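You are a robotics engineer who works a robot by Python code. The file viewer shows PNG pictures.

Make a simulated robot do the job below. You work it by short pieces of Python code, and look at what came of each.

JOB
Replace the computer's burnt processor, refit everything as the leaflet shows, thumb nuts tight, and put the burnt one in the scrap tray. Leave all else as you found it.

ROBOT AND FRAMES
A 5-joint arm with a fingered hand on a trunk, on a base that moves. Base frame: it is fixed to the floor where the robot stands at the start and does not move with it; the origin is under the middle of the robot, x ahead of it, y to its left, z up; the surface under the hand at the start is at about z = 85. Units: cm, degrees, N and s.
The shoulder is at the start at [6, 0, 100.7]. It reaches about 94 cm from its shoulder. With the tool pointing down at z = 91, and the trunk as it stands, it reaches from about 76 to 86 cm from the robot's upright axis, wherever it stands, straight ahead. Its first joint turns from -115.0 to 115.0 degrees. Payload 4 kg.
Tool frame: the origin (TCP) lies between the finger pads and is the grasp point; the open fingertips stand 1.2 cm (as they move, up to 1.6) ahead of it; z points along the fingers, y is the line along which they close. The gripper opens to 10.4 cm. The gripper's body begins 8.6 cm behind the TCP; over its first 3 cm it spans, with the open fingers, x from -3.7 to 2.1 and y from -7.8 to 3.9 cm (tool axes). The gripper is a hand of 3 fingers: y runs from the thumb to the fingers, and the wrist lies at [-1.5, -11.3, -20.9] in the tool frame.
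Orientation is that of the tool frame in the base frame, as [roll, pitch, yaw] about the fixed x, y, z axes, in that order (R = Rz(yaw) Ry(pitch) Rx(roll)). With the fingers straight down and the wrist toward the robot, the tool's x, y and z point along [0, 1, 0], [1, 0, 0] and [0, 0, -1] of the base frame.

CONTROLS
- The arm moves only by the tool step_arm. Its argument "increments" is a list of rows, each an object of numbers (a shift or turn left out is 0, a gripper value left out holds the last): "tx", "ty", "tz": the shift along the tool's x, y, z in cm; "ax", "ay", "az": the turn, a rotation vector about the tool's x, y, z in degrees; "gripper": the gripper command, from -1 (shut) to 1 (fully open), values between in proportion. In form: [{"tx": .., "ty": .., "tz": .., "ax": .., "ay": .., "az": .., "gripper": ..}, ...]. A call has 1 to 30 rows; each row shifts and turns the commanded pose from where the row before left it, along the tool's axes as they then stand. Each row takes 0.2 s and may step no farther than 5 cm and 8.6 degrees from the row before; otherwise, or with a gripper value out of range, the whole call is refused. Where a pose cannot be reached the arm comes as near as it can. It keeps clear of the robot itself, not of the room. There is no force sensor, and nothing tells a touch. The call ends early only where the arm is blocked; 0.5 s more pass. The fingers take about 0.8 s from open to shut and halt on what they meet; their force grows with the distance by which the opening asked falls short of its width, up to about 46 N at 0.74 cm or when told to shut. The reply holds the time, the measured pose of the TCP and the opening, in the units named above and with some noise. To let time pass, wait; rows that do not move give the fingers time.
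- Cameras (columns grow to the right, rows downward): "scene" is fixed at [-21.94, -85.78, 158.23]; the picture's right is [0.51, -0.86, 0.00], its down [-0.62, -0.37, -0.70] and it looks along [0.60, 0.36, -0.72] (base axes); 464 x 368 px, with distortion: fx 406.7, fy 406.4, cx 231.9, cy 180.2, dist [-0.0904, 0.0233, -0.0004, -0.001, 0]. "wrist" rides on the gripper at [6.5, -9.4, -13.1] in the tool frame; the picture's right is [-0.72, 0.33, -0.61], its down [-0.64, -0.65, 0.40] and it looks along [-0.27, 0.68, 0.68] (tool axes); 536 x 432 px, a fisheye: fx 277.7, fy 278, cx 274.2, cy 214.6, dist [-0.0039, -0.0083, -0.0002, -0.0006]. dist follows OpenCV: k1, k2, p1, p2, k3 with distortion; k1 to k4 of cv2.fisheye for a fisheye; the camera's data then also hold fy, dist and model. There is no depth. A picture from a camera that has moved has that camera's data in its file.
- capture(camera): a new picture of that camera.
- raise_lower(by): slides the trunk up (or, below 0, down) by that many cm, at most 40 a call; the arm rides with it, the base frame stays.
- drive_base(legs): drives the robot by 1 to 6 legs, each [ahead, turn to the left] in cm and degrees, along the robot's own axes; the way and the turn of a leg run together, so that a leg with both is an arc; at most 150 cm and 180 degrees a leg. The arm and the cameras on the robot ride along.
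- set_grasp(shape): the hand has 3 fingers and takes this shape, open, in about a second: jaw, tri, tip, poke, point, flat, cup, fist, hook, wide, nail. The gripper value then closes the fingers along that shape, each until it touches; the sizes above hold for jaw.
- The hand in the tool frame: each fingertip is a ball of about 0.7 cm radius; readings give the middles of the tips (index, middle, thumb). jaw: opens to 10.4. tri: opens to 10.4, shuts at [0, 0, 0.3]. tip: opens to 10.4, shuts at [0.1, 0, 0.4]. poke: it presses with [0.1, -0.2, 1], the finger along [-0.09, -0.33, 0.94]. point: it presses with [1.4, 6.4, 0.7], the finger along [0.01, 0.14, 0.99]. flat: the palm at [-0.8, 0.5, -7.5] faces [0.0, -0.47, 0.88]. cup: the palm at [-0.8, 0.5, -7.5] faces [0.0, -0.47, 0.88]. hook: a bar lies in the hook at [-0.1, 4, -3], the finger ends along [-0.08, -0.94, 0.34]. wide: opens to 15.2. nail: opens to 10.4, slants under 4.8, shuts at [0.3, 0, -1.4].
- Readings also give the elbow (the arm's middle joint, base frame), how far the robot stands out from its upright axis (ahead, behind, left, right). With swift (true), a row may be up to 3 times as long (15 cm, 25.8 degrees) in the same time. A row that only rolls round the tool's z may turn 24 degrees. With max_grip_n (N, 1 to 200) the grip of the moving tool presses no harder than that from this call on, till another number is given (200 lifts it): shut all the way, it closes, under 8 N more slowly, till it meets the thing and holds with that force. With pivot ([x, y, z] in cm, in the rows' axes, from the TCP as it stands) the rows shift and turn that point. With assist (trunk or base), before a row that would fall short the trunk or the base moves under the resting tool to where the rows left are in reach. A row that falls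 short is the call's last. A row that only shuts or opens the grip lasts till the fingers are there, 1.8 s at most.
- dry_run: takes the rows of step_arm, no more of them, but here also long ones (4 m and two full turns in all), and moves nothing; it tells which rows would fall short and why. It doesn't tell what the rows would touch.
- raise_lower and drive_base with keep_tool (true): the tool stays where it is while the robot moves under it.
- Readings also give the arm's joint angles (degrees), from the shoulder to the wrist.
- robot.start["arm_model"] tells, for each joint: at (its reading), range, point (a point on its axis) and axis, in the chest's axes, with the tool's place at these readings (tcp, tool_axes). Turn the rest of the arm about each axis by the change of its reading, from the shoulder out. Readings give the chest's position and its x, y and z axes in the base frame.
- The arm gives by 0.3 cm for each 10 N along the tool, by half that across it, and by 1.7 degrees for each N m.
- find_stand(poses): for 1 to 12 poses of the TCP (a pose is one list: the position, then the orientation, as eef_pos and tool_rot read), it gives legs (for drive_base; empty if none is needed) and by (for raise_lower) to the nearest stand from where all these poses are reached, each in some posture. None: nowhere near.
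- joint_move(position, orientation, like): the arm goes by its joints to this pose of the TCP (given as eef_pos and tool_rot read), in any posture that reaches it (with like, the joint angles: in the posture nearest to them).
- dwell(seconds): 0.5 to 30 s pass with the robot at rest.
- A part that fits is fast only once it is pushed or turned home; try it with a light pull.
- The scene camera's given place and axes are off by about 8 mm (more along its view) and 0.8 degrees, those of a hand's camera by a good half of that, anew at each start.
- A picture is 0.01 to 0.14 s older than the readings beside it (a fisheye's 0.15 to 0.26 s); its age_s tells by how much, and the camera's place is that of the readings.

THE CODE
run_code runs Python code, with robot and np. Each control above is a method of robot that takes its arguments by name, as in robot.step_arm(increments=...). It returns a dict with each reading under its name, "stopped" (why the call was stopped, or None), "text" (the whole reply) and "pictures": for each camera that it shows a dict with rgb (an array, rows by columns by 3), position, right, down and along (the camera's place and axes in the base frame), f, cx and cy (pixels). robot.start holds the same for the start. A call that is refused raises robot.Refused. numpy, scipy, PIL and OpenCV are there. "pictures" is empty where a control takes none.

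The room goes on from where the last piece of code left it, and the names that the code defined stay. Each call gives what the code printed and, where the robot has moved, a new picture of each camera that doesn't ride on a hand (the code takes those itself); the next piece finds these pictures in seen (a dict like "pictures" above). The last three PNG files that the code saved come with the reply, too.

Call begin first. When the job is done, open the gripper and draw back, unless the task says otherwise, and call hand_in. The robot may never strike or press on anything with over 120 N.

Request:
begin()

```text
The code runs in /workdir/runs/start0.
time: 0.0
eef_pos: [39.02, -19.89, 101.96]
tool_rot: [-180.0, -0.4, 55.8]
finger_gap: 10.36
shape: jaw
fingertips: [[0.59, 5.77, 0.31], [-1.11, 5.84, 0.3], [0.03, -5.86, 0.17]]
joint angles: [33.6, -17.6, 0.0, 132.1, 0.0, 28.5, 0.6]
elbow: [0.42, 3.65, 134.41]
trunk travel left (down, up): [-52.0, 47.0]
robot x, y, heading: [0.44, 0.06, 0.1]
stands out: [45.2, 28.6, 32.6, 32.6]
chest position: [0.01, 0.01, 100.7]
chest axes: [[1.0, 0.0, 0.0], [0.0, 1.0, -0.0001], [0.0, 0.0001, 1.0]]
at 0 s; pictures: scene
```

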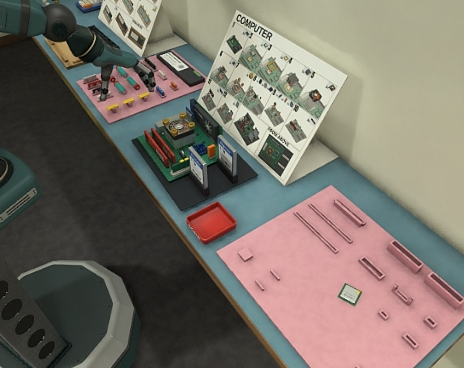

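```python
import cv2, json
from PIL import Image
print({k:(v if k not in('pictures',) else list(v.keys())) for k,v in robot.start.items()})
def save(p,name,s=2):
    im=p['rgb'] if isinstance(p,dict) else p
    im=cv2.resize(im,None,fx=s,fy=s,interpolation=cv2.INTER_CUBIC)
    Image.fromarray(im).save(name)
r=robot.capture(camera='scene'); sc=r['pictures']['scene']; save(sc,'scene.png',3)
r=robot.capture(camera='wrist'); w=r['pictures']['wrist']; save(w,'wrist.png',2)
print({k:v for k,v in w.items() if k!='rgb'})
print({k:v for k,v in sc.items() if k!='rgb'})
print(r['text'])
```

```text
{'stopped': None, 'text': 'time: 0.0\neef_pos: [39.02, -19.89, 101.96]\ntool_rot: [-180.0, -0.4, 55.8]\nfinger_gap: 10.36\nshape: jaw\nfingertips: [[0.59, 5.77, 0.31], [-1.11, 5.84, 0.3], [0.03, -5.86, 0.17]]\njoint angles: [33.6, -17.6, 0.0, 132.1, 0.0, 28.5, 0.6]\nelbow: [0.42, 3.65, 134.41]\ntrunk travel left (down, up): [-52.0, 47.0]\nrobot x, y, heading: [0.44, 0.06, 0.1]\nstands out: [45.2, 28.6, 32.6, 32.6]\nchest position: [0.01, 0.01, 100.7]\nchest axes: [[1.0, 0.0, 0.0], [0.0, 1.0, -0.0001], [0.0, 0.0001, 1.0]]', 'time': 0.0, 'eef_pos': [39.02, -19.89, 101.96], 'tool_rot': [-180.0, -0.4, 55.8], 'finger_gap': 10.36, 'shape': 'jaw', 'fingertips': [[0.59, 5.77, 0.31], [-1.11, 5.84, 0.3], [0.03, -5.86, 0.17]], 'joint angles': [33.6, -17.6, 0.0, 132.1, 0.0, 28.5, 0.6], 'elbow': [0.42, 3.65, 134.41], 'trunk travel left (down, up)': [-52.0, 47.0], 'robot x, y, heading': [0.44, 0.06, 0.1], 'stands out': [45.2, 28.6, 32.6, 32.6], 'chest position': [0.01, 0.01, 100.7], 'chest axes': [[1.0, 0.0, 0.0], [0.0, 1.0, -0.0001], [0.0, 0.0001, 1.0]], 'pictures': ['scene', 'wrist'], 'arm_model': {'at': [33.59, -17.6, 0.0, 132.1, 0.0, 28.5, 0.65], 'range': [[-112.0, 112.0], [-18.0, 155.0], [0.0, 0.0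], [2.0, 147.0], [0.0, 0.0], [-115.0, 115.0], [-172.0, 172.0]], 'point': [[6.0, -0.01, -9.99], [6.0, -0.01, 0.01], [3.44, 1.7, 9.71], [0.42, 3.7, 33.48], [10.31, -2.87, 32.18], [28.59, -15.01, 22.18], [32.1, -17.34, 16.59]], 'axis': [[0.0, 0.0001, -1.0], [0.5532, 0.833, 0.0], [0.0, 0.0, 0.0], [0.5532, 0.833, 0.0], [0.0, 0.0, 0.0], [0.5532, 0.833, 0.0], [0.5013, -0.3329, -0.7987]], 'slides': [False, False, False, False, False, False, False], 'tcp': [38.91, -20.0, 1.27], 'tool_axes': [[0.5607, 0.828, 0.0068], [0.828, -0.5607, -0.0001], [0.0038, 0.0057, -1.0]]}}
{'position': array([ 34.63,  -9.42, 115.22]), 'right': array([-0.1357, -0.7817,  0.6087]), 'down': array([-0.8985, -0.1618, -0.4081]), 'along': array([ 0.4176, -0.6023, -0.6804]), 'f': 277.7, 'cx': 274.2, 'cy': 214.6, 'fy': 278.0, 'dist': array([-0.0039, -0.0083, -0.0002, -0.0006]), 'model': 'fisheye', 'age_s': 0.185}
{'position': array([-21.94, -85.78, 158.23]), 'right': array([ 0.51  , -0.8602,  0.    ]), 'down': array([-0.6162, -0.3653, -0.6977]), 'along': array([ 0.6002,  0.3559, -0.7163]), 'f': 406.7, 'cx': 231.9, 'cy': 180.2, 'fy': 406.4, 'dist': array([-0.0904,  0.0233, -0.0004, -0.001 ,  0.    ]), 'model': 'radial', 'age_s': 0.018}
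taken
at 0 s; pictures: scene.png, wrist.png
```

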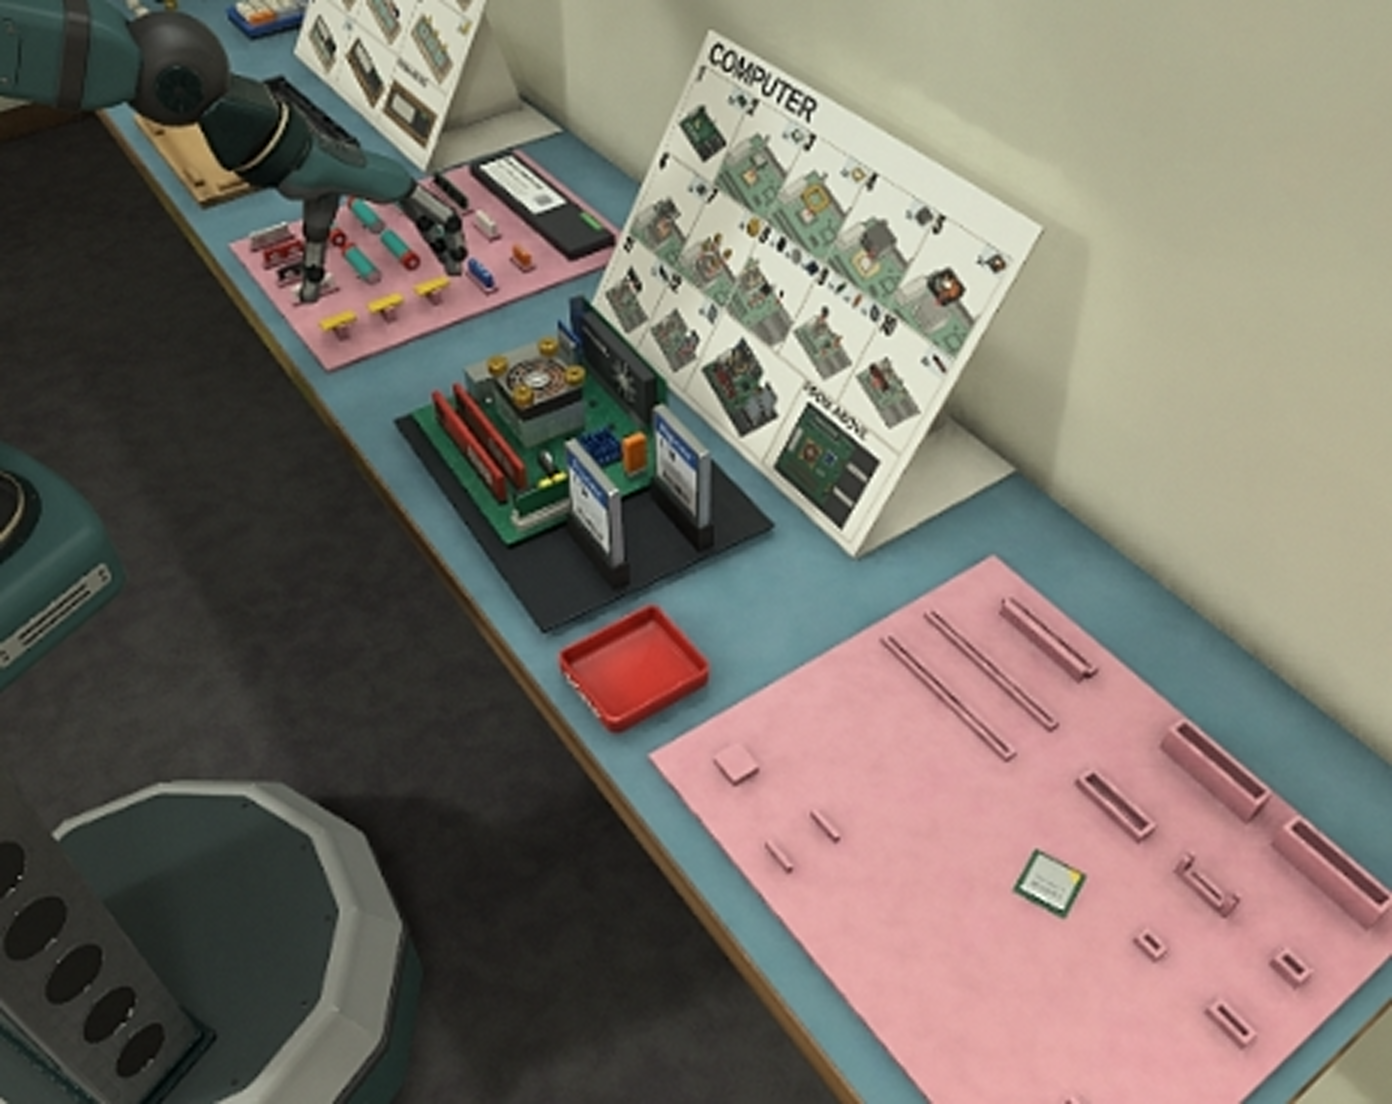

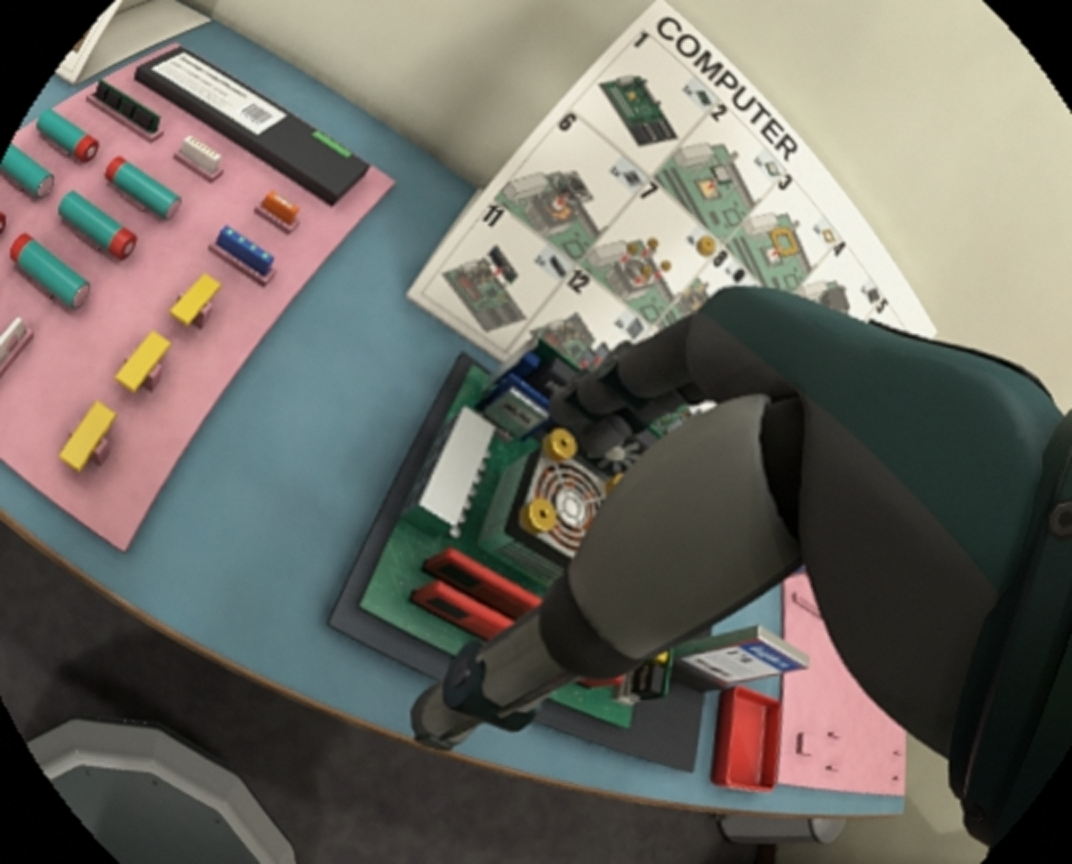

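```python
import time
from scipy.spatial.transform import Rotation as Rot
np.set_printoptions(precision=2,suppress=True,linewidth=160)
def Rm(rpy): return Rot.from_euler('xyz',rpy,degrees=True).as_matrix()
def rpy(R): return Rot.from_matrix(R).as_euler('xyz',degrees=True)
def Kof(p): return np.array([[p['f'],0,p['cx']],[0,p['fy'],p['cy']],[0,0,1.]])
def camR(p): return np.stack([p['right'],p['down'],p['along']],1)
def ray(p,uv):
    uv=np.array(uv,float).reshape(-1,1,2)
    if p['model']=='fisheye':
        x=(uv[:,0,0]-p['cx'])/p['f']; y=(uv[:,0,1]-p['cy'])/p['fy']; td=np.hypot(x,y)+1e-12; t=td.copy(); k=p['dist']
        for _ in range(20): t=td/(1+k[0]*t**2+k[1]*t**4+k[2]*t**6+k[3]*t**8)
        d=np.stack([np.sin(t)*x/td,np.sin(t)*y/td,np.cos(t)],1)
    else:
        n=cv2.undistortPoints(uv,Kof(p),np.array(p['dist'],float)).reshape(-1,2)
        d=np.c_[n,np.ones(len(n))]; d/=np.linalg.norm(d,axis=1)[:,None]
    return d@camR(p).T
def onz(p,uv,z):
    d=ray(p,uv); t=(z-p['position'][2])/d[:,2]
    return np.squeeze(p['position']+d*t[:,None])
def proj(p,X):
    X=np.array(X,float).reshape(-1,3); c=(X-p['position'])@camR(p)
    if p['model']=='fisheye':
        r=np.hypot(c[:,0],c[:,1])+1e-12; t=np.arctan2(r,c[:,2]); k=p['dist']
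        td=t*(1+k[0]*t**2+k[1]*t**4+k[2]*t**6+k[3]*t**8)
        return np.stack([p['f']*td*c[:,0]/r+p['cx'],p['fy']*td*c[:,1]/r+p['cy']],1)
    else:
        x=c[:,0]/c[:,2]; y=c[:,1]/c[:,2]; r2=x*x+y*y; k1,k2,p1,p2,k3=p['dist']
        f=1+k1*r2+k2*r2**2+k3*r2**3
        xd=x*f+2*p1*x*y+p2*(r2+2*x*x); yd=y*f+p1*(r2+2*y*y)+2*p2*x*y
        return np.stack([p['f']*xd+p['cx'],p['fy']*yd+p['cy']],1)
def tri(obs):
    A=np.zeros((3,3)); b=np.zeros(3); L=[]
    for p,uv in obs:
        d=ray(p,uv)[0]; M=np.eye(3)-np.outer(d,d); A+=M; b+=M@p['position']; L.append((M,p['position']))
    X=np.linalg.solve(A,b)
    return X,np.array([np.linalg.norm(M@(X-o)) for M,o in L])
def S(u,v,s): return ((u+0.5)/s-0.5,(v+0.5)/s-0.5)
for n,uv in dict(plateNL=(396,422),plateNR=(545,632),plateFR=(774,525),tray=(635,675),cpu=(1050,883),matNL=(650,757),matFL=(993,555),leafR=(856,555),edge1=(330,430),edge2=(850,1100)).items():
    print(n,onz(sc,S(*uv,3),85))
for n,a,b in [('nutNL',(497,366),None),('nutFL',(547,346),(560,444)),('nutNR',(523,396),None),('nutNL',(497,366),(539,514)),('plateNL',(396,422),(330,623)),('plateNR',(545,632),(693,770)),('matL',(328,369),(125,549)),('leafTL',(710,31),(660,0))]:
    if b: print(n,tri([(sc,S(*a,3)),(w,S(*b,2))]))
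```

```text
plateNL [ 38.52 -17.34  85.  ]
plateNR [ 24.86 -44.22  85.  ]
plateFR [ 44.46 -54.04  85.  ]
tray [ 24.88 -52.58  85.  ]
cpu [ 24.09 -85.87  85.  ]
matNL [ 19.16 -57.52  85.  ]
matFL [ 50.68 -71.45  85.  ]
leafR [ 44.83 -61.57  85.  ]
edge1 [ 34.51 -12.75  85.  ]
edge2 [  4.58 -80.55  85.  ]
nutFL (array([ 47.13, -29.53,  93.05]), array([0.27, 0.27]))
nutNL (array([ 42.71, -27.35,  92.91]), array([0.29, 0.29]))
plateNL (array([ 38.06, -18.03,  85.7 ]), array([0.11, 0.11]))
plateNR (array([ 24.34, -44.84,  86.02]), array([0.13, 0.13]))
matL (array([41.01, -6.72, 85.46]), array([0.09, 0.09]))
leafTL (array([ 75.04, -29.72, 111.51]), array([0.16, 0.16]))
at 0 s; pictures: none, as the robot has not moved
```

```python
from scipy.optimize import least_squares
AM=robot.start['arm_model']
JI=[0,1,3,5,6]
Q0=np.array(AM['at'])[JI]; PT=np.array(AM['point'])[JI]; AX=np.array(AM['axis'])[JI]; AX/=np.linalg.norm(AX,axis=1)[:,None]
RG=np.array(AM['range'])[JI]
T0p=np.array(AM['tcp']); T0R=np.array(AM['tool_axes']).T
u_,_,v_=np.linalg.svd(T0R); T0R=u_@v_
def rotv(a,deg):
    t=np.radians(deg); K=np.array([[0,-a[2],a[1]],[a[2],0,-a[0]],[-a[1],a[0],0]])
    return np.eye(3)+np.sin(t)*K+(1-np.cos(t))*K@K
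def fkc(q,pts=False):
    R=np.eye(3); t=np.zeros(3); P=[]
    for i in range(5):
        P.append(R@PT[i]+t)
        Ri=rotv(AX[i],q[i]-Q0[i]); ti=PT[i]-Ri@PT[i]
        t=R@ti+t; R=R@Ri
    if pts: return R@T0p+t,R@T0R,np.array(P)
    return R@T0p+t,R@T0R
ST=dict(robot.start)
def upd(r):
    global ST
    if 'eef_pos' in r: ST=r
    return r
def chest(): return np.array(ST['chest position']),np.array(ST['chest axes']).T
def qnow(): return np.array(ST['joint angles'])[JI]
def fk(q,ch=None):
    c,C=ch or chest(); p,R=fkc(q); return c+C@p,C@R
def pose(): return np.array(ST['eef_pos']),Rm(ST['tool_rot'])
print(fk(qnow()),pose())
print(T0R.T@AX[4], T0R.T@(PT[4]-T0p), T0R.T@(PT[3]-T0p))
print(fkc([0,0,0,0,0],True))
print(fkc([0,0,90,0,0],True))
r=robot.dwell(seconds=0.5); print(r['text']); print(r.keys())
```

```text
(array([ 38.91, -20.  , 101.97]), array([[ 0.56,  0.83,  0.  ],
       [ 0.83, -0.56,  0.01],
       [ 0.01, -0.  , -1.  ]])) (array([ 39.02, -19.89, 101.96]), array([[ 0.56,  0.83,  0.  ],
       [ 0.83, -0.56,  0.01],
       [ 0.01, -0.  , -1.  ]]))
[-0.   0.6  0.8] [ -1.51  -7.13 -15.33] [ -1.51 -11.34 -20.92]
(array([ 9.52,  1.5 , 92.93]), array([[ 0. , -0.8,  0.6],
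       [ 1. ,  0. ,  0. ],
       [-0. ,  0.6,  0.8]]), array([[ 6.  , -0.01, -9.99],
       [ 6.  , -0.01,  0.01],
       [ 9.73, -0.01, 33.94],
       [ 5.99, -0.01, 69.4 ],
       [ 5.99, -0.01, 76.4 ]]))
(array([68.72,  1.51, 34.15]), array([[-0. ,  0.6,  0.8],
       [ 1. ,  0. ,  0. ],
       [-0. ,  0.8, -0.6]]), array([[ 6.  , -0.01, -9.99],
       [ 6.  , -0.01,  0.01],
       [ 9.73, -0.01, 33.94],
       [45.19, -0.01, 37.68],
       [52.19, -0.01, 37.68]]))
time: 0.5
eef_pos: [39.03, -19.89, 101.96]
tool_rot: [-180.0, -0.4, 55.8]
finger_gap: 10.36
shape: jaw
fingertips: [[0.59, 5.77, 0.31], [-1.11, 5.84, 0.3], [0.03, -5.86, 0.17]]
joint angles: [33.6, -17.6, 0.0, 132.1, 0.0, 28.5, 0.7]
elbow: [0.42, 3.65, 134.41]
trunk travel left (down, up): [-52.0, 47.0]
robot x, y, heading: [0.44, 0.06, 0.1]
stands out: [45.2, 28.6, 32.6, 32.6]
chest position: [0.01, 0.0, 100.69]
chest axes: [[1.0, 0.0, 0.0], [0.0, 1.0, -0.0001], [0.0, 0.0001, 1.0]]
dict_keys(['stopped', 'text', 'time', 'eef_pos', 'tool_rot', 'finger_gap', 'shape', 'fingertips', 'joint angles', 'elbow', 'trunk travel left (down, up)', 'robot x, y, heading', 'stands out', 'chest position', 'chest axes', 'pictures'])
at 1 s; pictures: scene
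```

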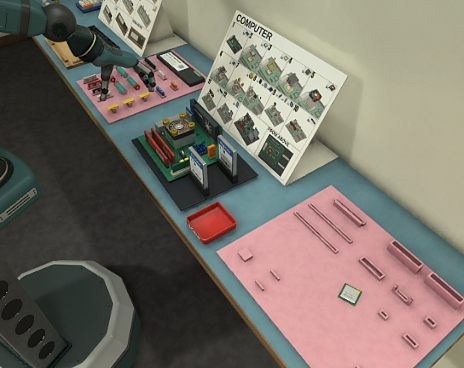

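```python
CAMP=np.array([6.5,-9.4,-13.1])
p_,R_=pose()
CAMR=R_.T@camR(w); CAMP=R_.T@(w['position']-p_); print(CAMP,CAMR.T)
def ik_pr(p,pitch,roll,ch=None,off=np.zeros(3),q0=None):
    # tool point 'off' at p, roll axis pitch (deg from up), roll joint
    ch=ch or chest(); q0=qnow() if q0 is None else q0
    def f(x):
        q=[x[0],x[1],x[2],pitch-x[1]-x[2],roll]; a,R=fk(q,ch); return a+R@off-p
    s=least_squares(f,[q0[0],q0[1],max(q0[2],20)],xtol=1e-10,ftol=1e-10)
    x=s.x; q=np.array([x[0],x[1],x[2],pitch-x[1]-x[2],roll])
    ok=np.linalg.norm(s.fun)<0.02 and np.all(q>=RG[:,0]) and np.all(q<=RG[:,1])
    return q,ok
def rows_from(poses,start=None,grip=None):
    p,R=start or pose(); rows=[]
    for i,(p2,R2) in enumerate(poses):
        t=R.T@(p2-p); a=np.degrees(Rot.from_matrix(R.T@R2).as_rotvec())
        row=dict(tx=float(t[0]),ty=float(t[1]),tz=float(t[2]),ax=float(a[0]),ay=float(a[1]),az=float(a[2]))
        if grip is not None: row['gripper']=float(grip)
        rows.append(row); p,R=p2,R2
    return rows
def run_rows(rows,**kw):
    r=None
    for i in range(0,len(rows),30):
        r=upd(robot.step_arm(increments=rows[i:i+30],**kw))
        if r['stopped']: print('STOPPED',r['stopped']); print(r['text']); break
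    return r
def show():
    print('t',ST['time'],'pos',ST['eef_pos'],'rot',ST['tool_rot'],'gap',ST['finger_gap'],'q',qnow(),'pitch',round(qnow()[1:4].sum(),1),'chest',ST['chest position'],'hd',round(np.degrees(np.arctan2(ST['chest axes'][0][1],ST['chest axes'][0][0])),2))
def goto(p,pitch,roll,off=np.zeros(3),step=2.5,astep=6,**kw):
    p=np.array(p,float); off=np.array(off,float)
    q=qnow(); pm,Rn=pose(); pf,Rf=fk(q); bias=pm-pf
    a=pm+Rn@off; pi0=q[1:4].sum(); r0=q[4]
    qe,ok=ik_pr(p-bias,pitch,roll,off=off)
    if not ok: raise Exception('unreachable %s'%qe)
    n=int(max(1,np.ceil(np.linalg.norm(p-a)/step),np.ceil((abs(pitch-pi0)+abs(roll-r0)+abs(qe[0]-q[0]))/astep)))
    P=[]
    for i in range(1,n+1):
        s=i/n; q,ok=ik_pr(a+(p-a)*s-bias,pi0+(pitch-pi0)*s,r0+(roll-r0)*s,off=off,q0=q)
        if not ok: raise Exception('path unreachable %s at %d'%(q,i))
        x,R=fk(q); P.append((x+bias,R))
    r=run_rows(rows_from(P),**kw)
    pm,Rn=pose(); print('err',pm+Rn@off-p,end=' '); show()
    return r
def cap(name=None,s=2,cam='wrist'):
    r=robot.capture(camera=cam); p=r['pictures'][cam]; p['pose']=pose(); p['q']=qnow()
    if name: save(p,name,s)
    return p
w0=w
print('leaf BL',onz(w0,S(408,294,2),85))
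r=upd(robot.raise_lower(by=22)); print(r['text'])
w1=cap('wrist.png')
```

```text
[  6.28  -9.52 -13.22] [[-0.72  0.33 -0.61]
 [-0.64 -0.65  0.4 ]
 [-0.27  0.68  0.68]]
leaf BL [ 62.59 -23.92  85.  ]
time: 3.7
eef_pos: [38.99, -19.93, 123.84]
tool_rot: [-180.0, -0.4, 55.8]
finger_gap: 10.36
shape: jaw
fingertips: [[0.59, 5.77, 0.31], [-1.11, 5.84, 0.3], [0.03, -5.86, 0.17]]
joint angles: [33.6, -17.7, 0.0, 131.9, 0.0, 28.8, 0.7]
elbow: [0.37, 3.91, 155.67]
trunk travel left (down, up): [-74.0, 25.0]
robot x, y, heading: [0.44, 0.06, 0.1]
stands out: [45.2, 28.6, 32.6, 32.6]
chest position: [0.03, 0.02, 122.45]
chest axes: [[1.0, 0.0, 0.0], [0.0, 1.0, -0.0002], [0.0, 0.0002, 1.0]]
at 4 s; pictures: scene, wrist.png
```

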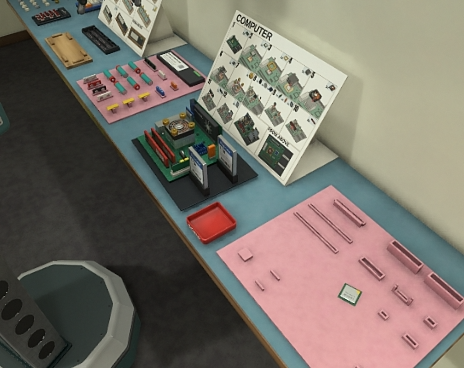

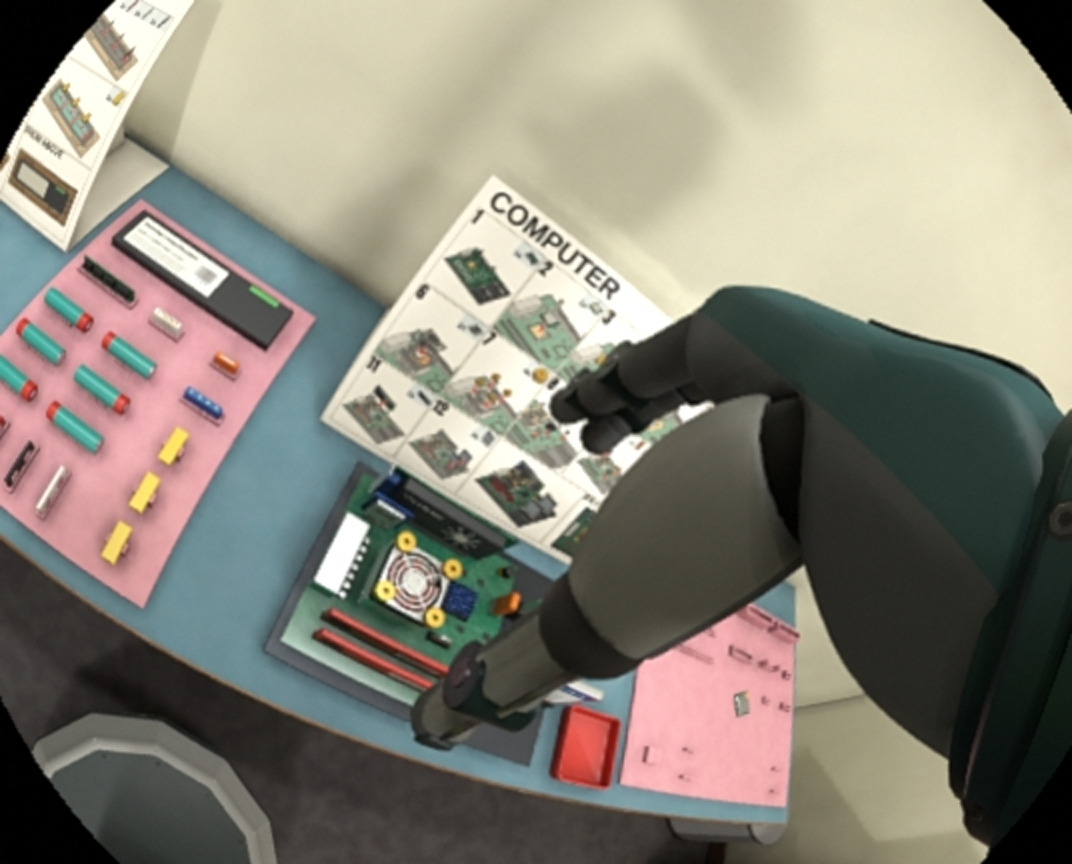

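```python
print(tri([(w0,S(408,294,2)),(w1,S(321,416,2))]), tri([(w0,S(660,0,2)),(w1,S(494,176,2)),(sc,S(710,31,3))]))
LBL=np.array([62.6,-23.9,85.2]); LBR=np.array([44.8,-61.6,85.2]); LTL=np.array([75.04,-29.72,111.5])
Lx=(LBR-LBL)/np.linalg.norm(LBR-LBL); Ly=LTL-LBL; Ly-=Lx*(Ly@Lx); LH=np.linalg.norm(Ly); Ly/=LH; LN=np.cross(Lx,Ly); LW=np.linalg.norm(LBR-LBL)
print(Lx,Ly,LN,LW,LH)
def rect(p,o,ex,ey,W,H,ppc):
    # o top-left, ex right, ey down
    xs,ys=np.meshgrid((np.arange(int(W*ppc))+.5)/ppc,(np.arange(int(H*ppc))+.5)/ppc)
    X=o+xs[...,None]*ex+ys[...,None]*ey
    uv=proj(p,X.reshape(-1,3)).reshape(xs.shape+(2,)).astype(np.float32)
    return cv2.remap(p['rgb'],uv[...,0],uv[...,1],cv2.INTER_CUBIC)
def leaf(p,x0=0,y0=0,W=None,H=None,ppc=30): return rect(p,LBL+Ly*(LH-y0)+Lx*x0,Lx,-Ly,W or LW,H or LH,ppc)
def camof(q,ch=None):
    p,R=fk(q,ch); c=dict(w0); C=R@CAMR; c.update(position=p+R@CAMP,right=C[:,0],down=C[:,1],along=C[:,2]); return c
FIST=np.array([[x,y,z] for x in(-2.8,2.8) for y in(-5.2,4.1) for z in(-12.9,-1.2)]+[[9,-9.4,-11],[6.5,-12,-13],[6.5,-7,-11],[-1.5,-16,-21],[-1.5,-12,-13]])
def plan_leaf(x,y,dist=17,uv=(190,150),roll0=0):
    T=LBL+Ly*(LH-y)+Lx*x
    def f(q):
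        c=camof(q); p,R=fk(q); H=p+FIST@R.T
        d=T-c['position']; L=np.linalg.norm(d)
        return np.r_[(proj(c,T)[0]-uv)/25,(L-dist)/1.0,(d/L+LN)*6,np.maximum(0,4-(H-LBL)@LN)*3,np.maximum(0,99-H[:,2])*3,(q[4]-roll0)/100]
    s=least_squares(f,np.clip(qnow(),RG[:,0]+3,RG[:,1]-3),bounds=(RG[:,0]+2,RG[:,1]-2)); q=s.x
    c=camof(q); p,R=fk(q); H=p+FIST@R.T; d=T-c['position']
    print('q',q,'pitch',q[1:4].sum().round(1),'p',p,'uv',proj(c,T)[0],'dist',np.linalg.norm(d).round(1),'ang',np.degrees(np.arccos(-d@LN/np.linalg.norm(d))).round(),'clear',((H-LBL)@LN).min().round(1),H[:,2].min().round(1))
    return q
r=upd(robot.set_grasp(shape='fist'))
r=upd(robot.step_arm(increments=[dict(gripper=-1)]*3)); show()
w2=cap('wrist.png')
for x,y in [(10,9),(22,9),(34,9),(10,20),(22,20),(34,22)]: plan_leaf(x,y)
```

```text
(array([ 62.46, -23.71,  85.18]), array([0.13, 0.13])) (array([ 75.26, -29.72, 111.59]), array([0.07, 0.28, 0.32]))
[-0.43 -0.9   0.  ] [ 0.42 -0.2   0.89] [-0.8   0.38  0.46] 41.69088629424901 29.670080166152687
t 6.0 pos [38.99, -19.94, 123.88] rot [-180.0, -0.4, 55.8] gap 0.01 q [ 33.6 -17.8 131.9  28.9   0.7] pitch 143.0 chest [0.03, 0.01, 122.46] hd 0.0
q [ 38.46  40.8  100.59   5.76  47.58] pitch 147.1 p [ 56.64 -35.56  99.89] uv [165.52 126.4 ] dist 18.8 ang 16.0 clear 3.8 99.0
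q [48.74 44.79 96.34 -0.5  40.41] pitch 140.6 p [ 51.7  -46.84  99.38] uv [156.94 131.29] dist 18.4 ang 15.0 clear 3.8 99.0
q [ 58.29  51.15  84.79 -14.21   1.54] pitch 121.7 p [ 46.46 -62.36 102.63] uv [155.12 133.91] dist 18.4 ang 16.0 clear 3.8 101.8
q [ 37.27  46.19 112.54 -53.91 -47.34] pitch 104.8 p [ 57.03 -40.78 102.18] uv [139.81 146.61] dist 19.7 ang 3.0 clear 3.7 98.9
q [ 47.58  48.47 105.7  -47.96 -49.46] pitch 106.2 p [ 50.87 -51.58 102.01] uv [144.14 130.18] dist 19.3 ang 7.0 clear 3.8 98.9
q [ 56.18  52.74  93.44 -35.4  -58.59] pitch 110.8 p [ 44.81 -61.89 101.39] uv [148.58 112.35] dist 19.6 ang 12.0 clear 3.8 98.9
at 6 s; pictures: scene, wrist.png
```

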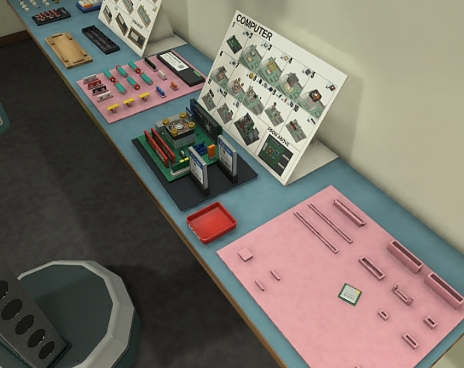

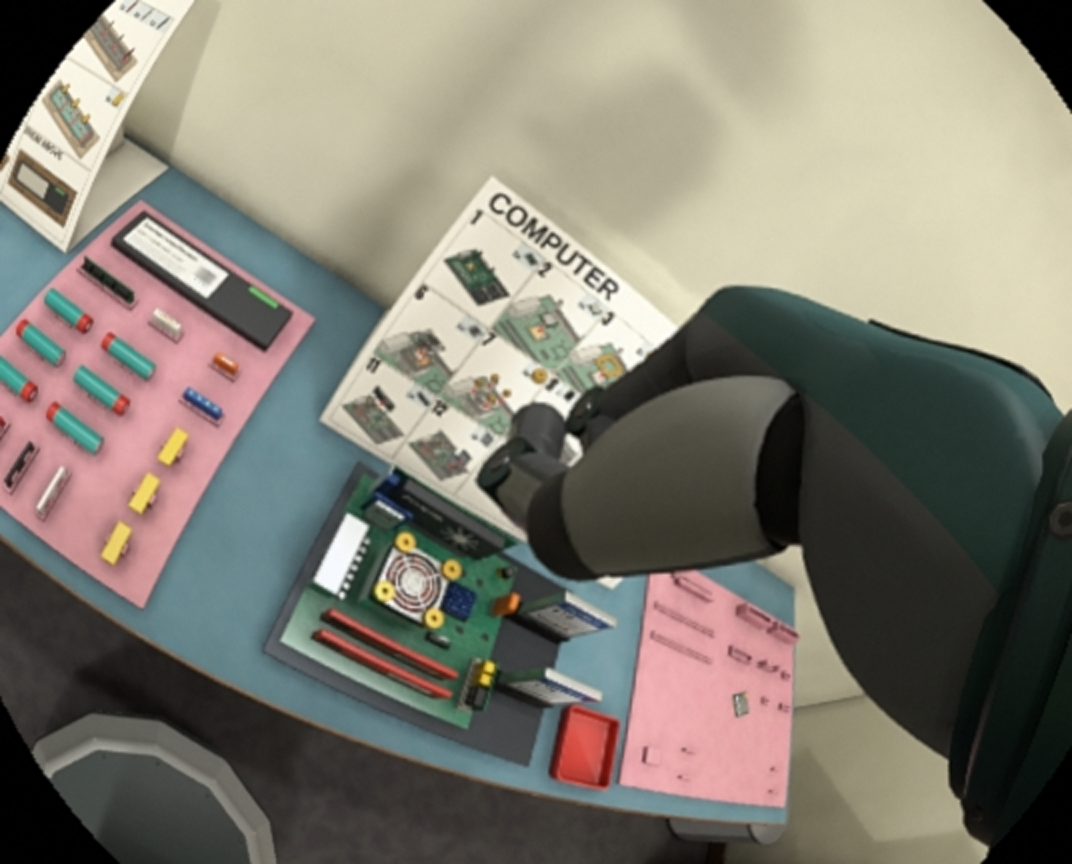

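```python
def goq(q,**kw):
    p,R=fk(q); return goto(p,q[1:4].sum(),q[4],**kw)
q=plan_leaf(10,9,dist=19,uv=(160,140))
p,R=fk(q)
goto(p+LN*6,q[1:4].sum(),q[4])
goto(p+LN*1,q[1:4].sum(),q[4])
robot.dwell(seconds=0.5)
wl1=cap('wrist.png')
Image.fromarray(leaf(wl1,0,0,26,22,50)).save('leaf.png')
```

```text
q [ 40.02  41.62 107.12 -13.99  41.67] pitch 134.7 p [ 56.12 -37.52  99.26] uv [150.38 133.86] dist 19.6 ang 6.0 clear 3.9 99.0
err [-0.06  0.09 -0.02] t 8.9 pos [51.25, -35.16, 102.02] rot [-179.9, -28.0, 16.7] gap 0.01 q [ 41.4  32.5 118.7 -16.2  41.5] pitch 135.0 chest [0.03, 0.0, 122.46] hd 0.0
err [-0.23 -0.13  0.18] t 10.0 pos [55.09, -37.27, 99.91] rot [179.9, -28.4, 17.5] gap 0.01 q [ 40.3  39.8 109.4 -14.7  42. ] pitch 134.5 chest [0.02, 0.0, 122.46] hd 0.0
at 10 s; pictures: scene, wrist.png, leaf.png
```

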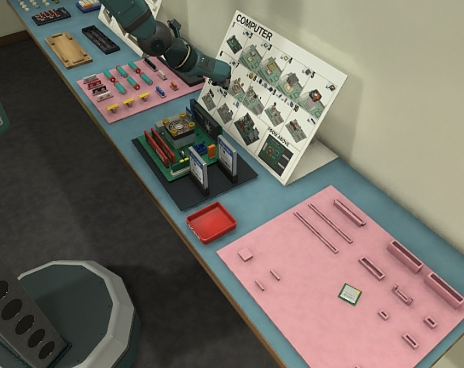

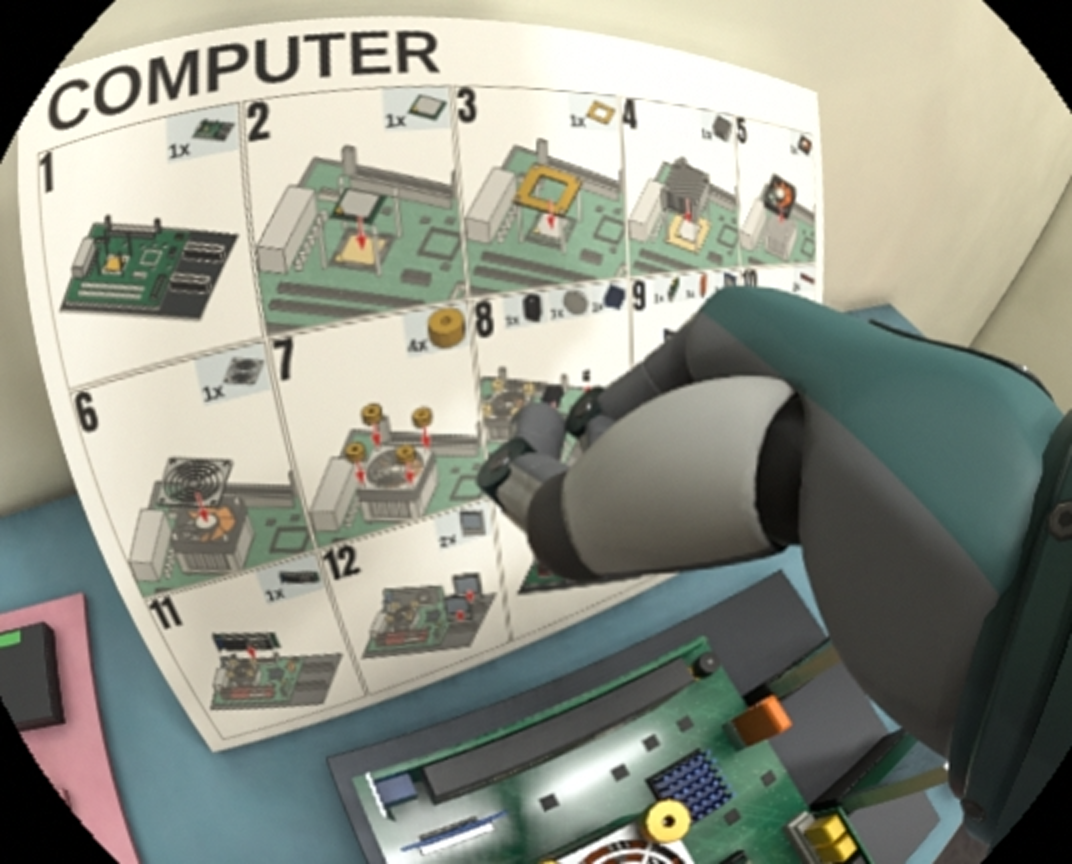

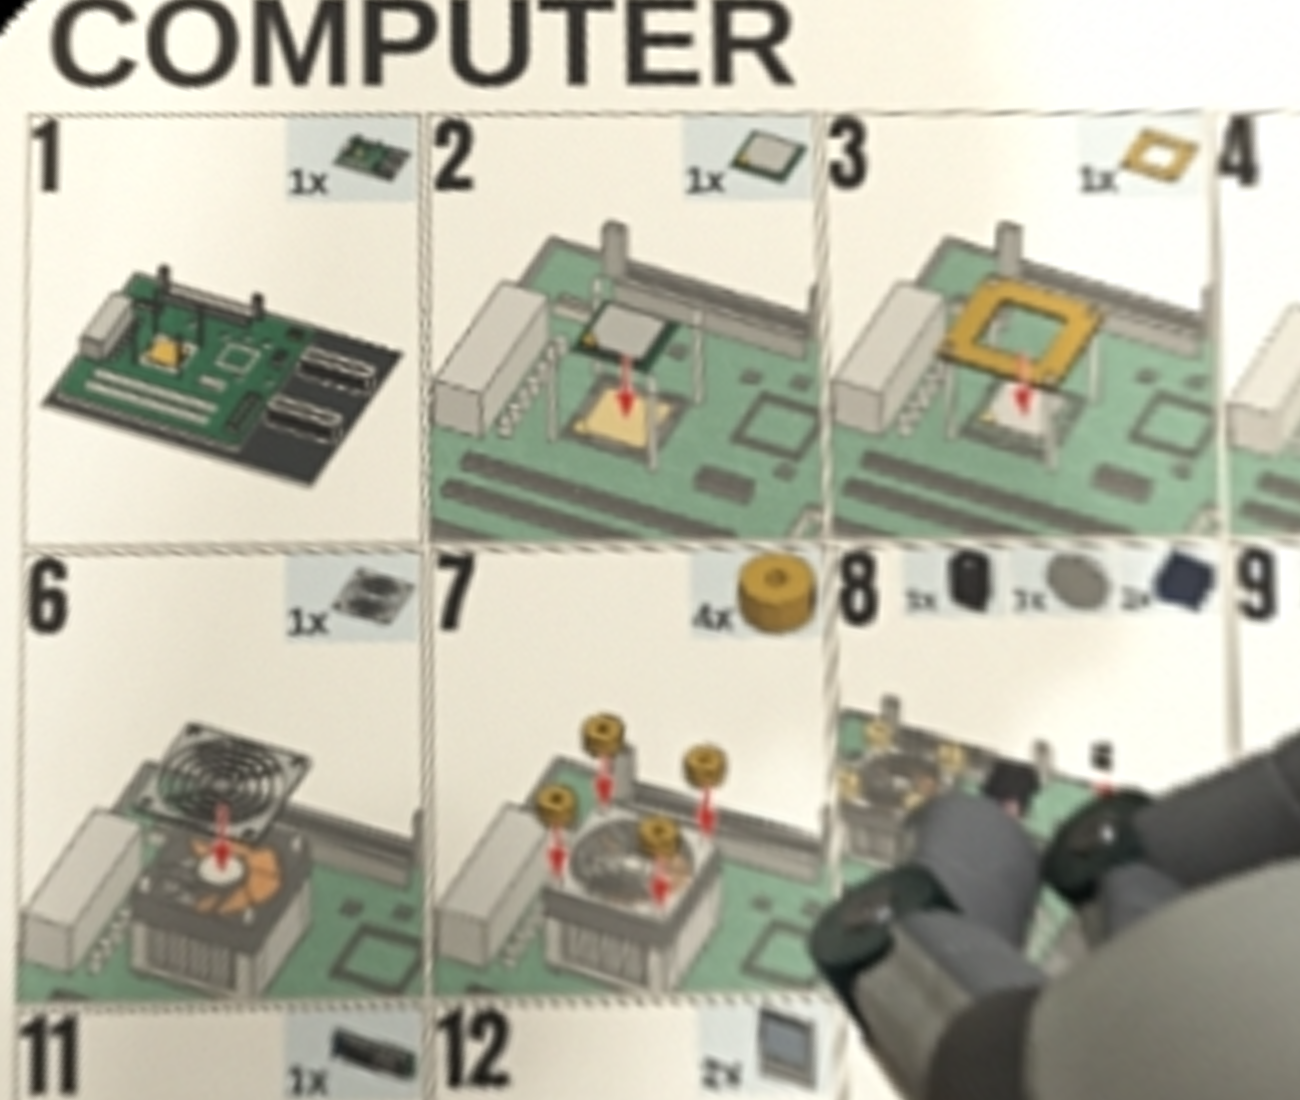

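```python
q=plan_leaf(27,9,dist=19,uv=(160,140))
p,R=fk(q)
goto(p+LN*1+[0,0,1],q[1:4].sum(),q[4])
robot.dwell(seconds=0.5)
wl2=cap('wrist.png')
Image.fromarray(leaf(wl2,16,0,26,22,50)).save('leaf.png')
q=plan_leaf(33,22,dist=20,uv=(160,140),roll0=-30)
p,R=fk(q)
a,_=pose()
goto((a+p)/2+LN*5+[0,0,1],q[1:4].sum(),q[4])
goto(p+LN*1+[0,0,1],q[1:4].sum(),q[4])
robot.dwell(seconds=0.5)
wl3=cap()
Image.fromarray(leaf(wl3,16,9,26,21,50)).save('leaf2.png')
```

```text
q [ 53.33  45.48  91.04 -18.1  -16.01] pitch 118.4 p [ 49.89 -58.12 105.88] uv [150.76 130.79] dist 19.2 ang 9.0 clear 4.0 104.3
err [ 0.18  0.04 -0.14] t 13.8 pos [49.26, -57.7, 107.21] rot [156.6, 14.3, 44.6] gap 0.01 q [ 53.4  43.1  92.7 -17.3 -16.3] pitch 118.5 chest [0.03, -0.02, 122.46] hd 0.0
q [ 54.82  51.31  96.17 -35.76 -60.28] pitch 111.7 p [ 45.49 -60.01 101.31] uv [157.61 123.83] dist 20.3 ang 13.0 clear 4.0 99.0
err [ 0.27 -0.13 -0.12] t 16.6 pos [43.64, -57.09, 107.46] rot [165.0, 53.5, 67.4] gap 0.01 q [ 54.7  39.6 106.2 -34.4 -59.8] pitch 111.4 chest [0.04, -0.02, 122.46] hd 0.0
err [-0.06  0.23  0.12] t 17.8 pos [44.63, -59.4, 102.9] rot [165.4, 54.0, 67.5] gap 0.01 q [ 55.1  48.3  99.2 -36.  -60.3] pitch 111.5 chest [0.02, 0.01, 122.46] hd 0.0
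at 18 s; pictures: scene, wrist.png, leaf.png, leaf2.png
```

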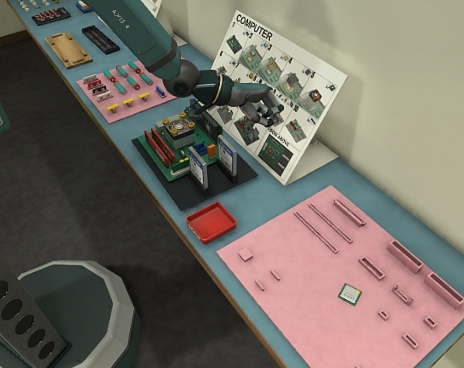

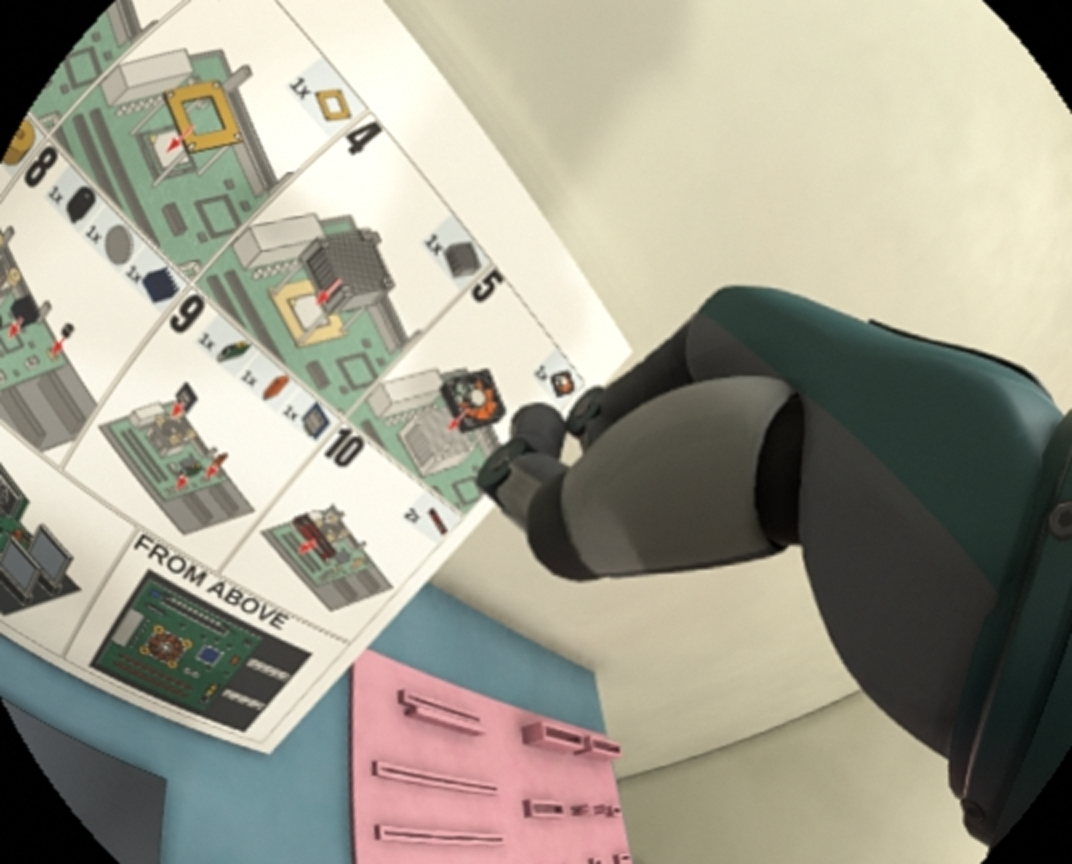

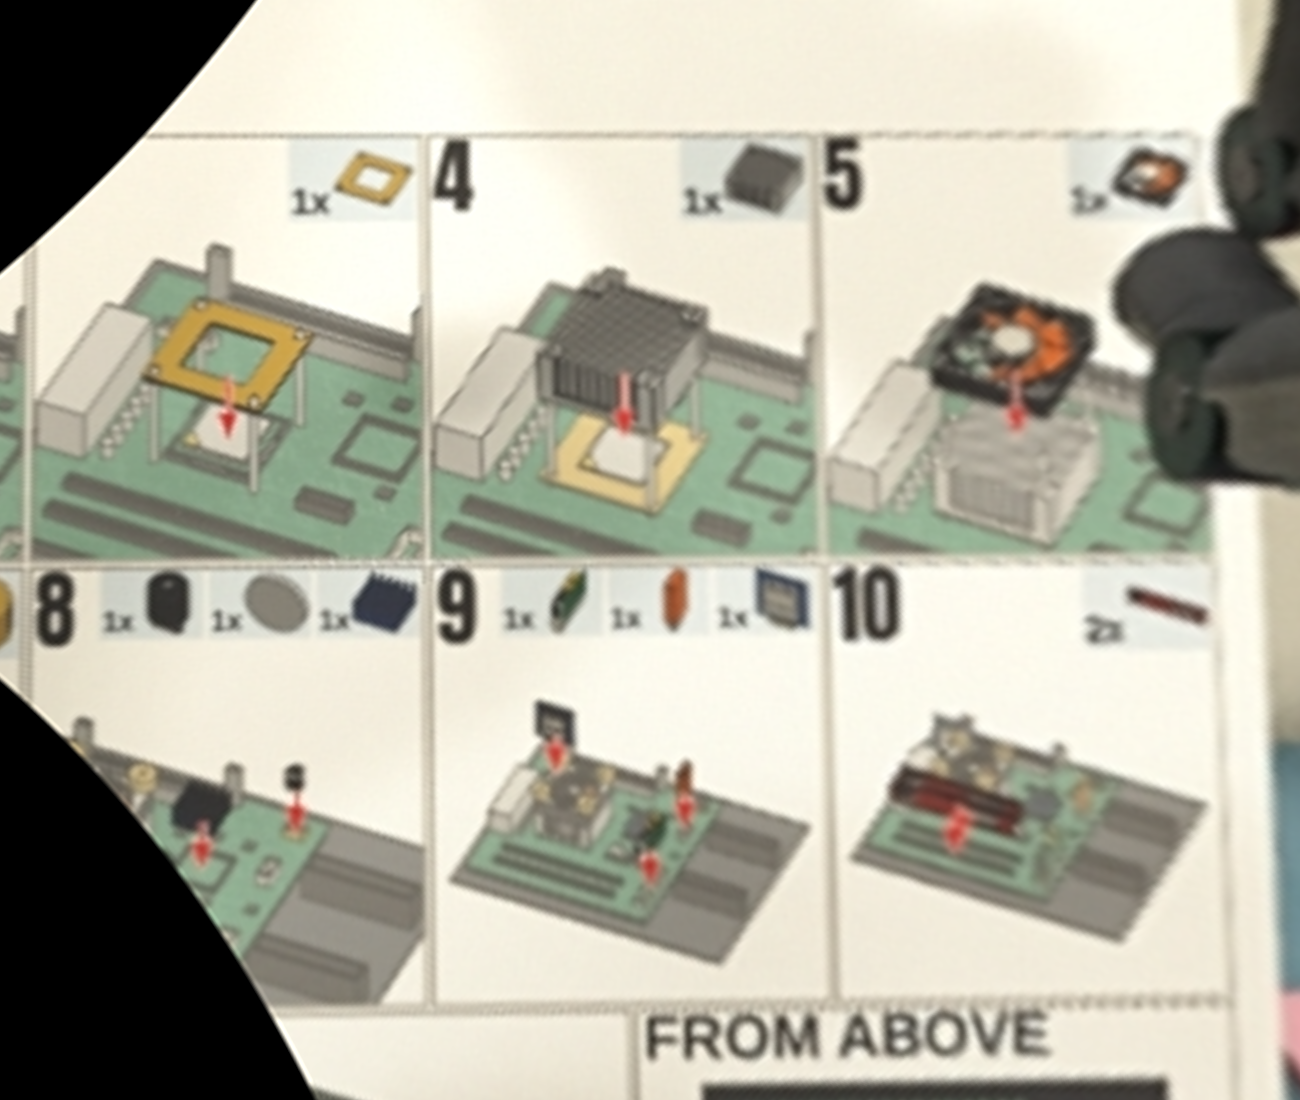

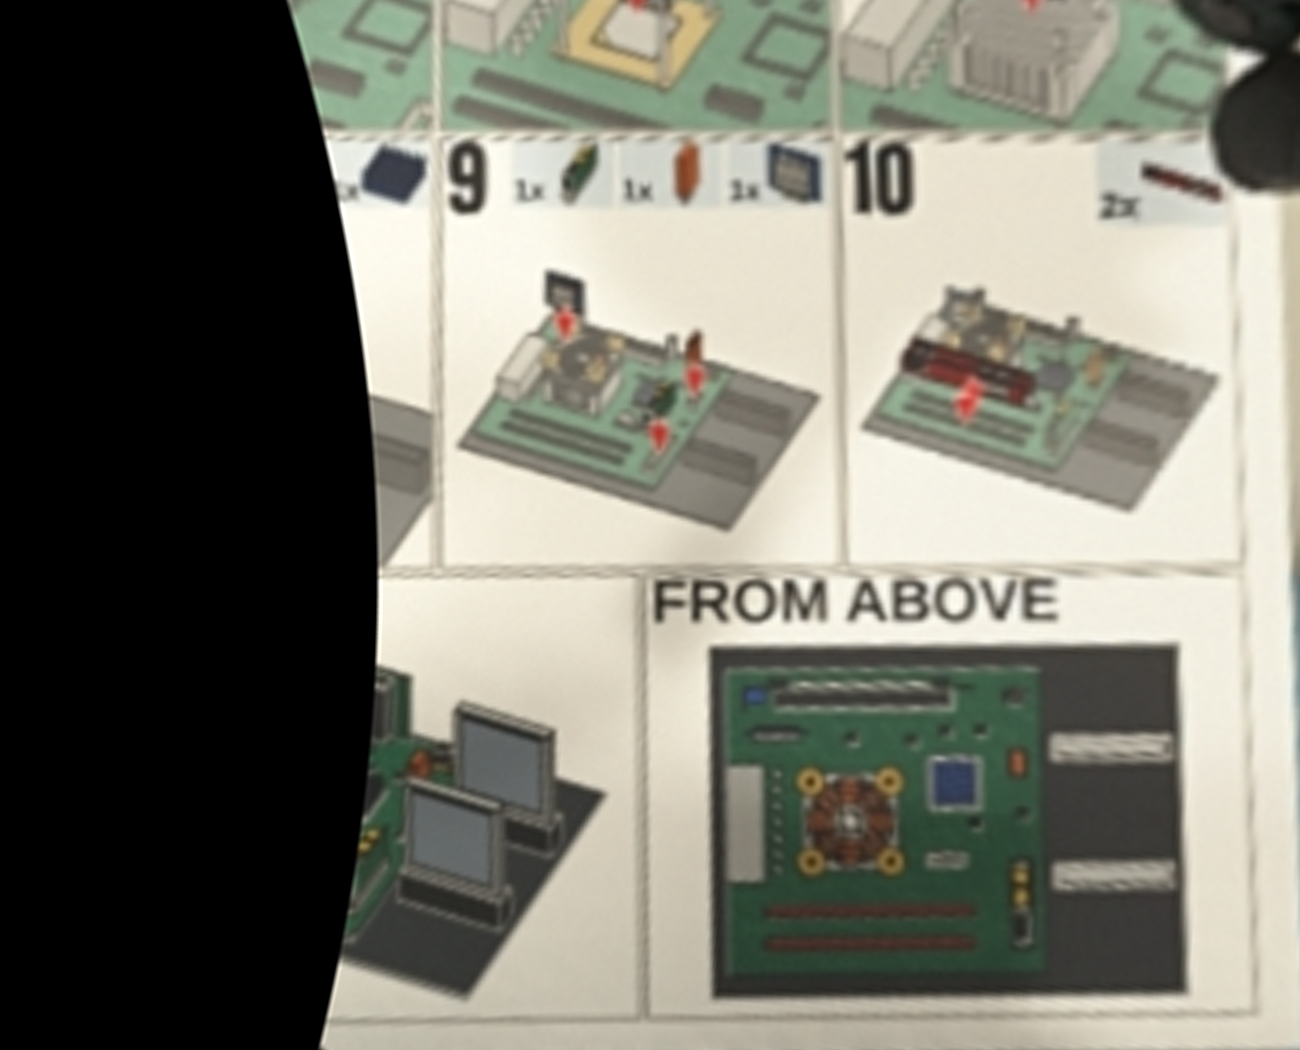

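```python
C4=onz(sc,[S(*a,3) for a in [(1037,851),(1086,877),(1066,917),(1014,890)]],85.8); print(C4, C4.mean(0))
for i in range(4):
    d=C4[(i+1)%4]-C4[i]; print(np.linalg.norm(d),np.degrees(np.arctan2(d[1],d[0])))
d=C4[1]-C4.mean(0); print('gold dir',np.degrees(np.arctan2(d[1],d[0])))
goto([38,-50,114],120,-30)
def plan_view(T,dist,dirv,uv=(170,220),roll0=0,zmin=99,wuv=40,hand=None,leafclear=5,wr=100):
    T=np.array(T,float); dirv=np.array(dirv,float); dirv/=np.linalg.norm(dirv); hand=FIST if hand is None else hand
    def f(q):
        c=camof(q); p,R=fk(q); H=p+hand@R.T
        d=T-c['position']; L=np.linalg.norm(d)
        return np.r_[(proj(c,T)[0]-uv)/wuv,(L-dist)/1.0,(d/L-dirv)*15,np.maximum(0,leafclear-(H-LBL)@LN)*3,np.maximum(0,zmin-H[:,2])*3,(q[4]-roll0)/wr]
    q0=np.clip(qnow(),RG[:,0]+3,RG[:,1]-3); q0[4]=roll0
    s=least_squares(f,q0,bounds=(RG[:,0]+2,RG[:,1]-2)); q=s.x
    c=camof(q); p,R=fk(q); H=p+hand@R.T; d=T-c['position']
    print('q',q,'pitch',q[1:4].sum().round(1),'p',p,'uv',proj(c,T)[0],'dist',np.linalg.norm(d).round(1),'ang',np.degrees(np.arccos(d@dirv/np.linalg.norm(d))).round(),'clear',((H-LBL)@LN).min().round(1),H[:,2].min().round(1))
    return q
CC=np.array([43,-32,92.5])
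QV=[plan_view(CC,20,[0,0,-1],roll0=r0,wr=5) for r0 in(-60,0,60,120)]
```

```text
[[ 25.43 -84.28  85.8 ]
 [ 25.21 -87.82  85.8 ]
 [ 21.77 -87.62  85.8 ]
 [ 21.91 -83.97  85.8 ]] [ 23.58 -85.92  85.8 ]
3.5446653925429654 -93.67186982272796
3.441355576905545 176.77136789474986
3.6543769561010016 87.7474092505418
3.532717329964408 -5.001405104155842
gold dir -49.368500846071
err [-0.08 -0.19 -0.01] t 20.2 pos [37.92, -50.19, 113.99] rot [160.8, 25.8, 49.2] gap 0.01 q [ 57.1  19.2 119.3 -18.5 -30.2] pitch 120.0 chest [0.03, 0.0, 122.46] hd 0.0
q [ 41.94  40.85  93.84  23.59 -59.05] pitch 158.3 p [ 48.17 -40.9  100.4 ] uv [101.2  184.98] dist 21.1 ang 3.0 clear 7.8 98.9
q [ 50.    36.05 107.    12.82  -1.13] pitch 155.9 p [ 41.63 -40.19  98.68] uv [125.23 275.15] dist 21.2 ang 3.0 clear 12.5 98.9
q [ 48.86  34.   106.55  61.1   62.57] pitch 201.6 p [ 34.27 -26.52 101.74] uv [157.16 114.42] dist 22.3 ang 4.0 clear 22.5 98.7
q [ 39.8   31.06 112.22  58.43 120.95] pitch 201.7 p [ 37.5 -23.3 100.4] uv [101.2  184.98] dist 21.1 ang 3.0 clear 22.0 98.9
at 20 s; pictures: scene
```

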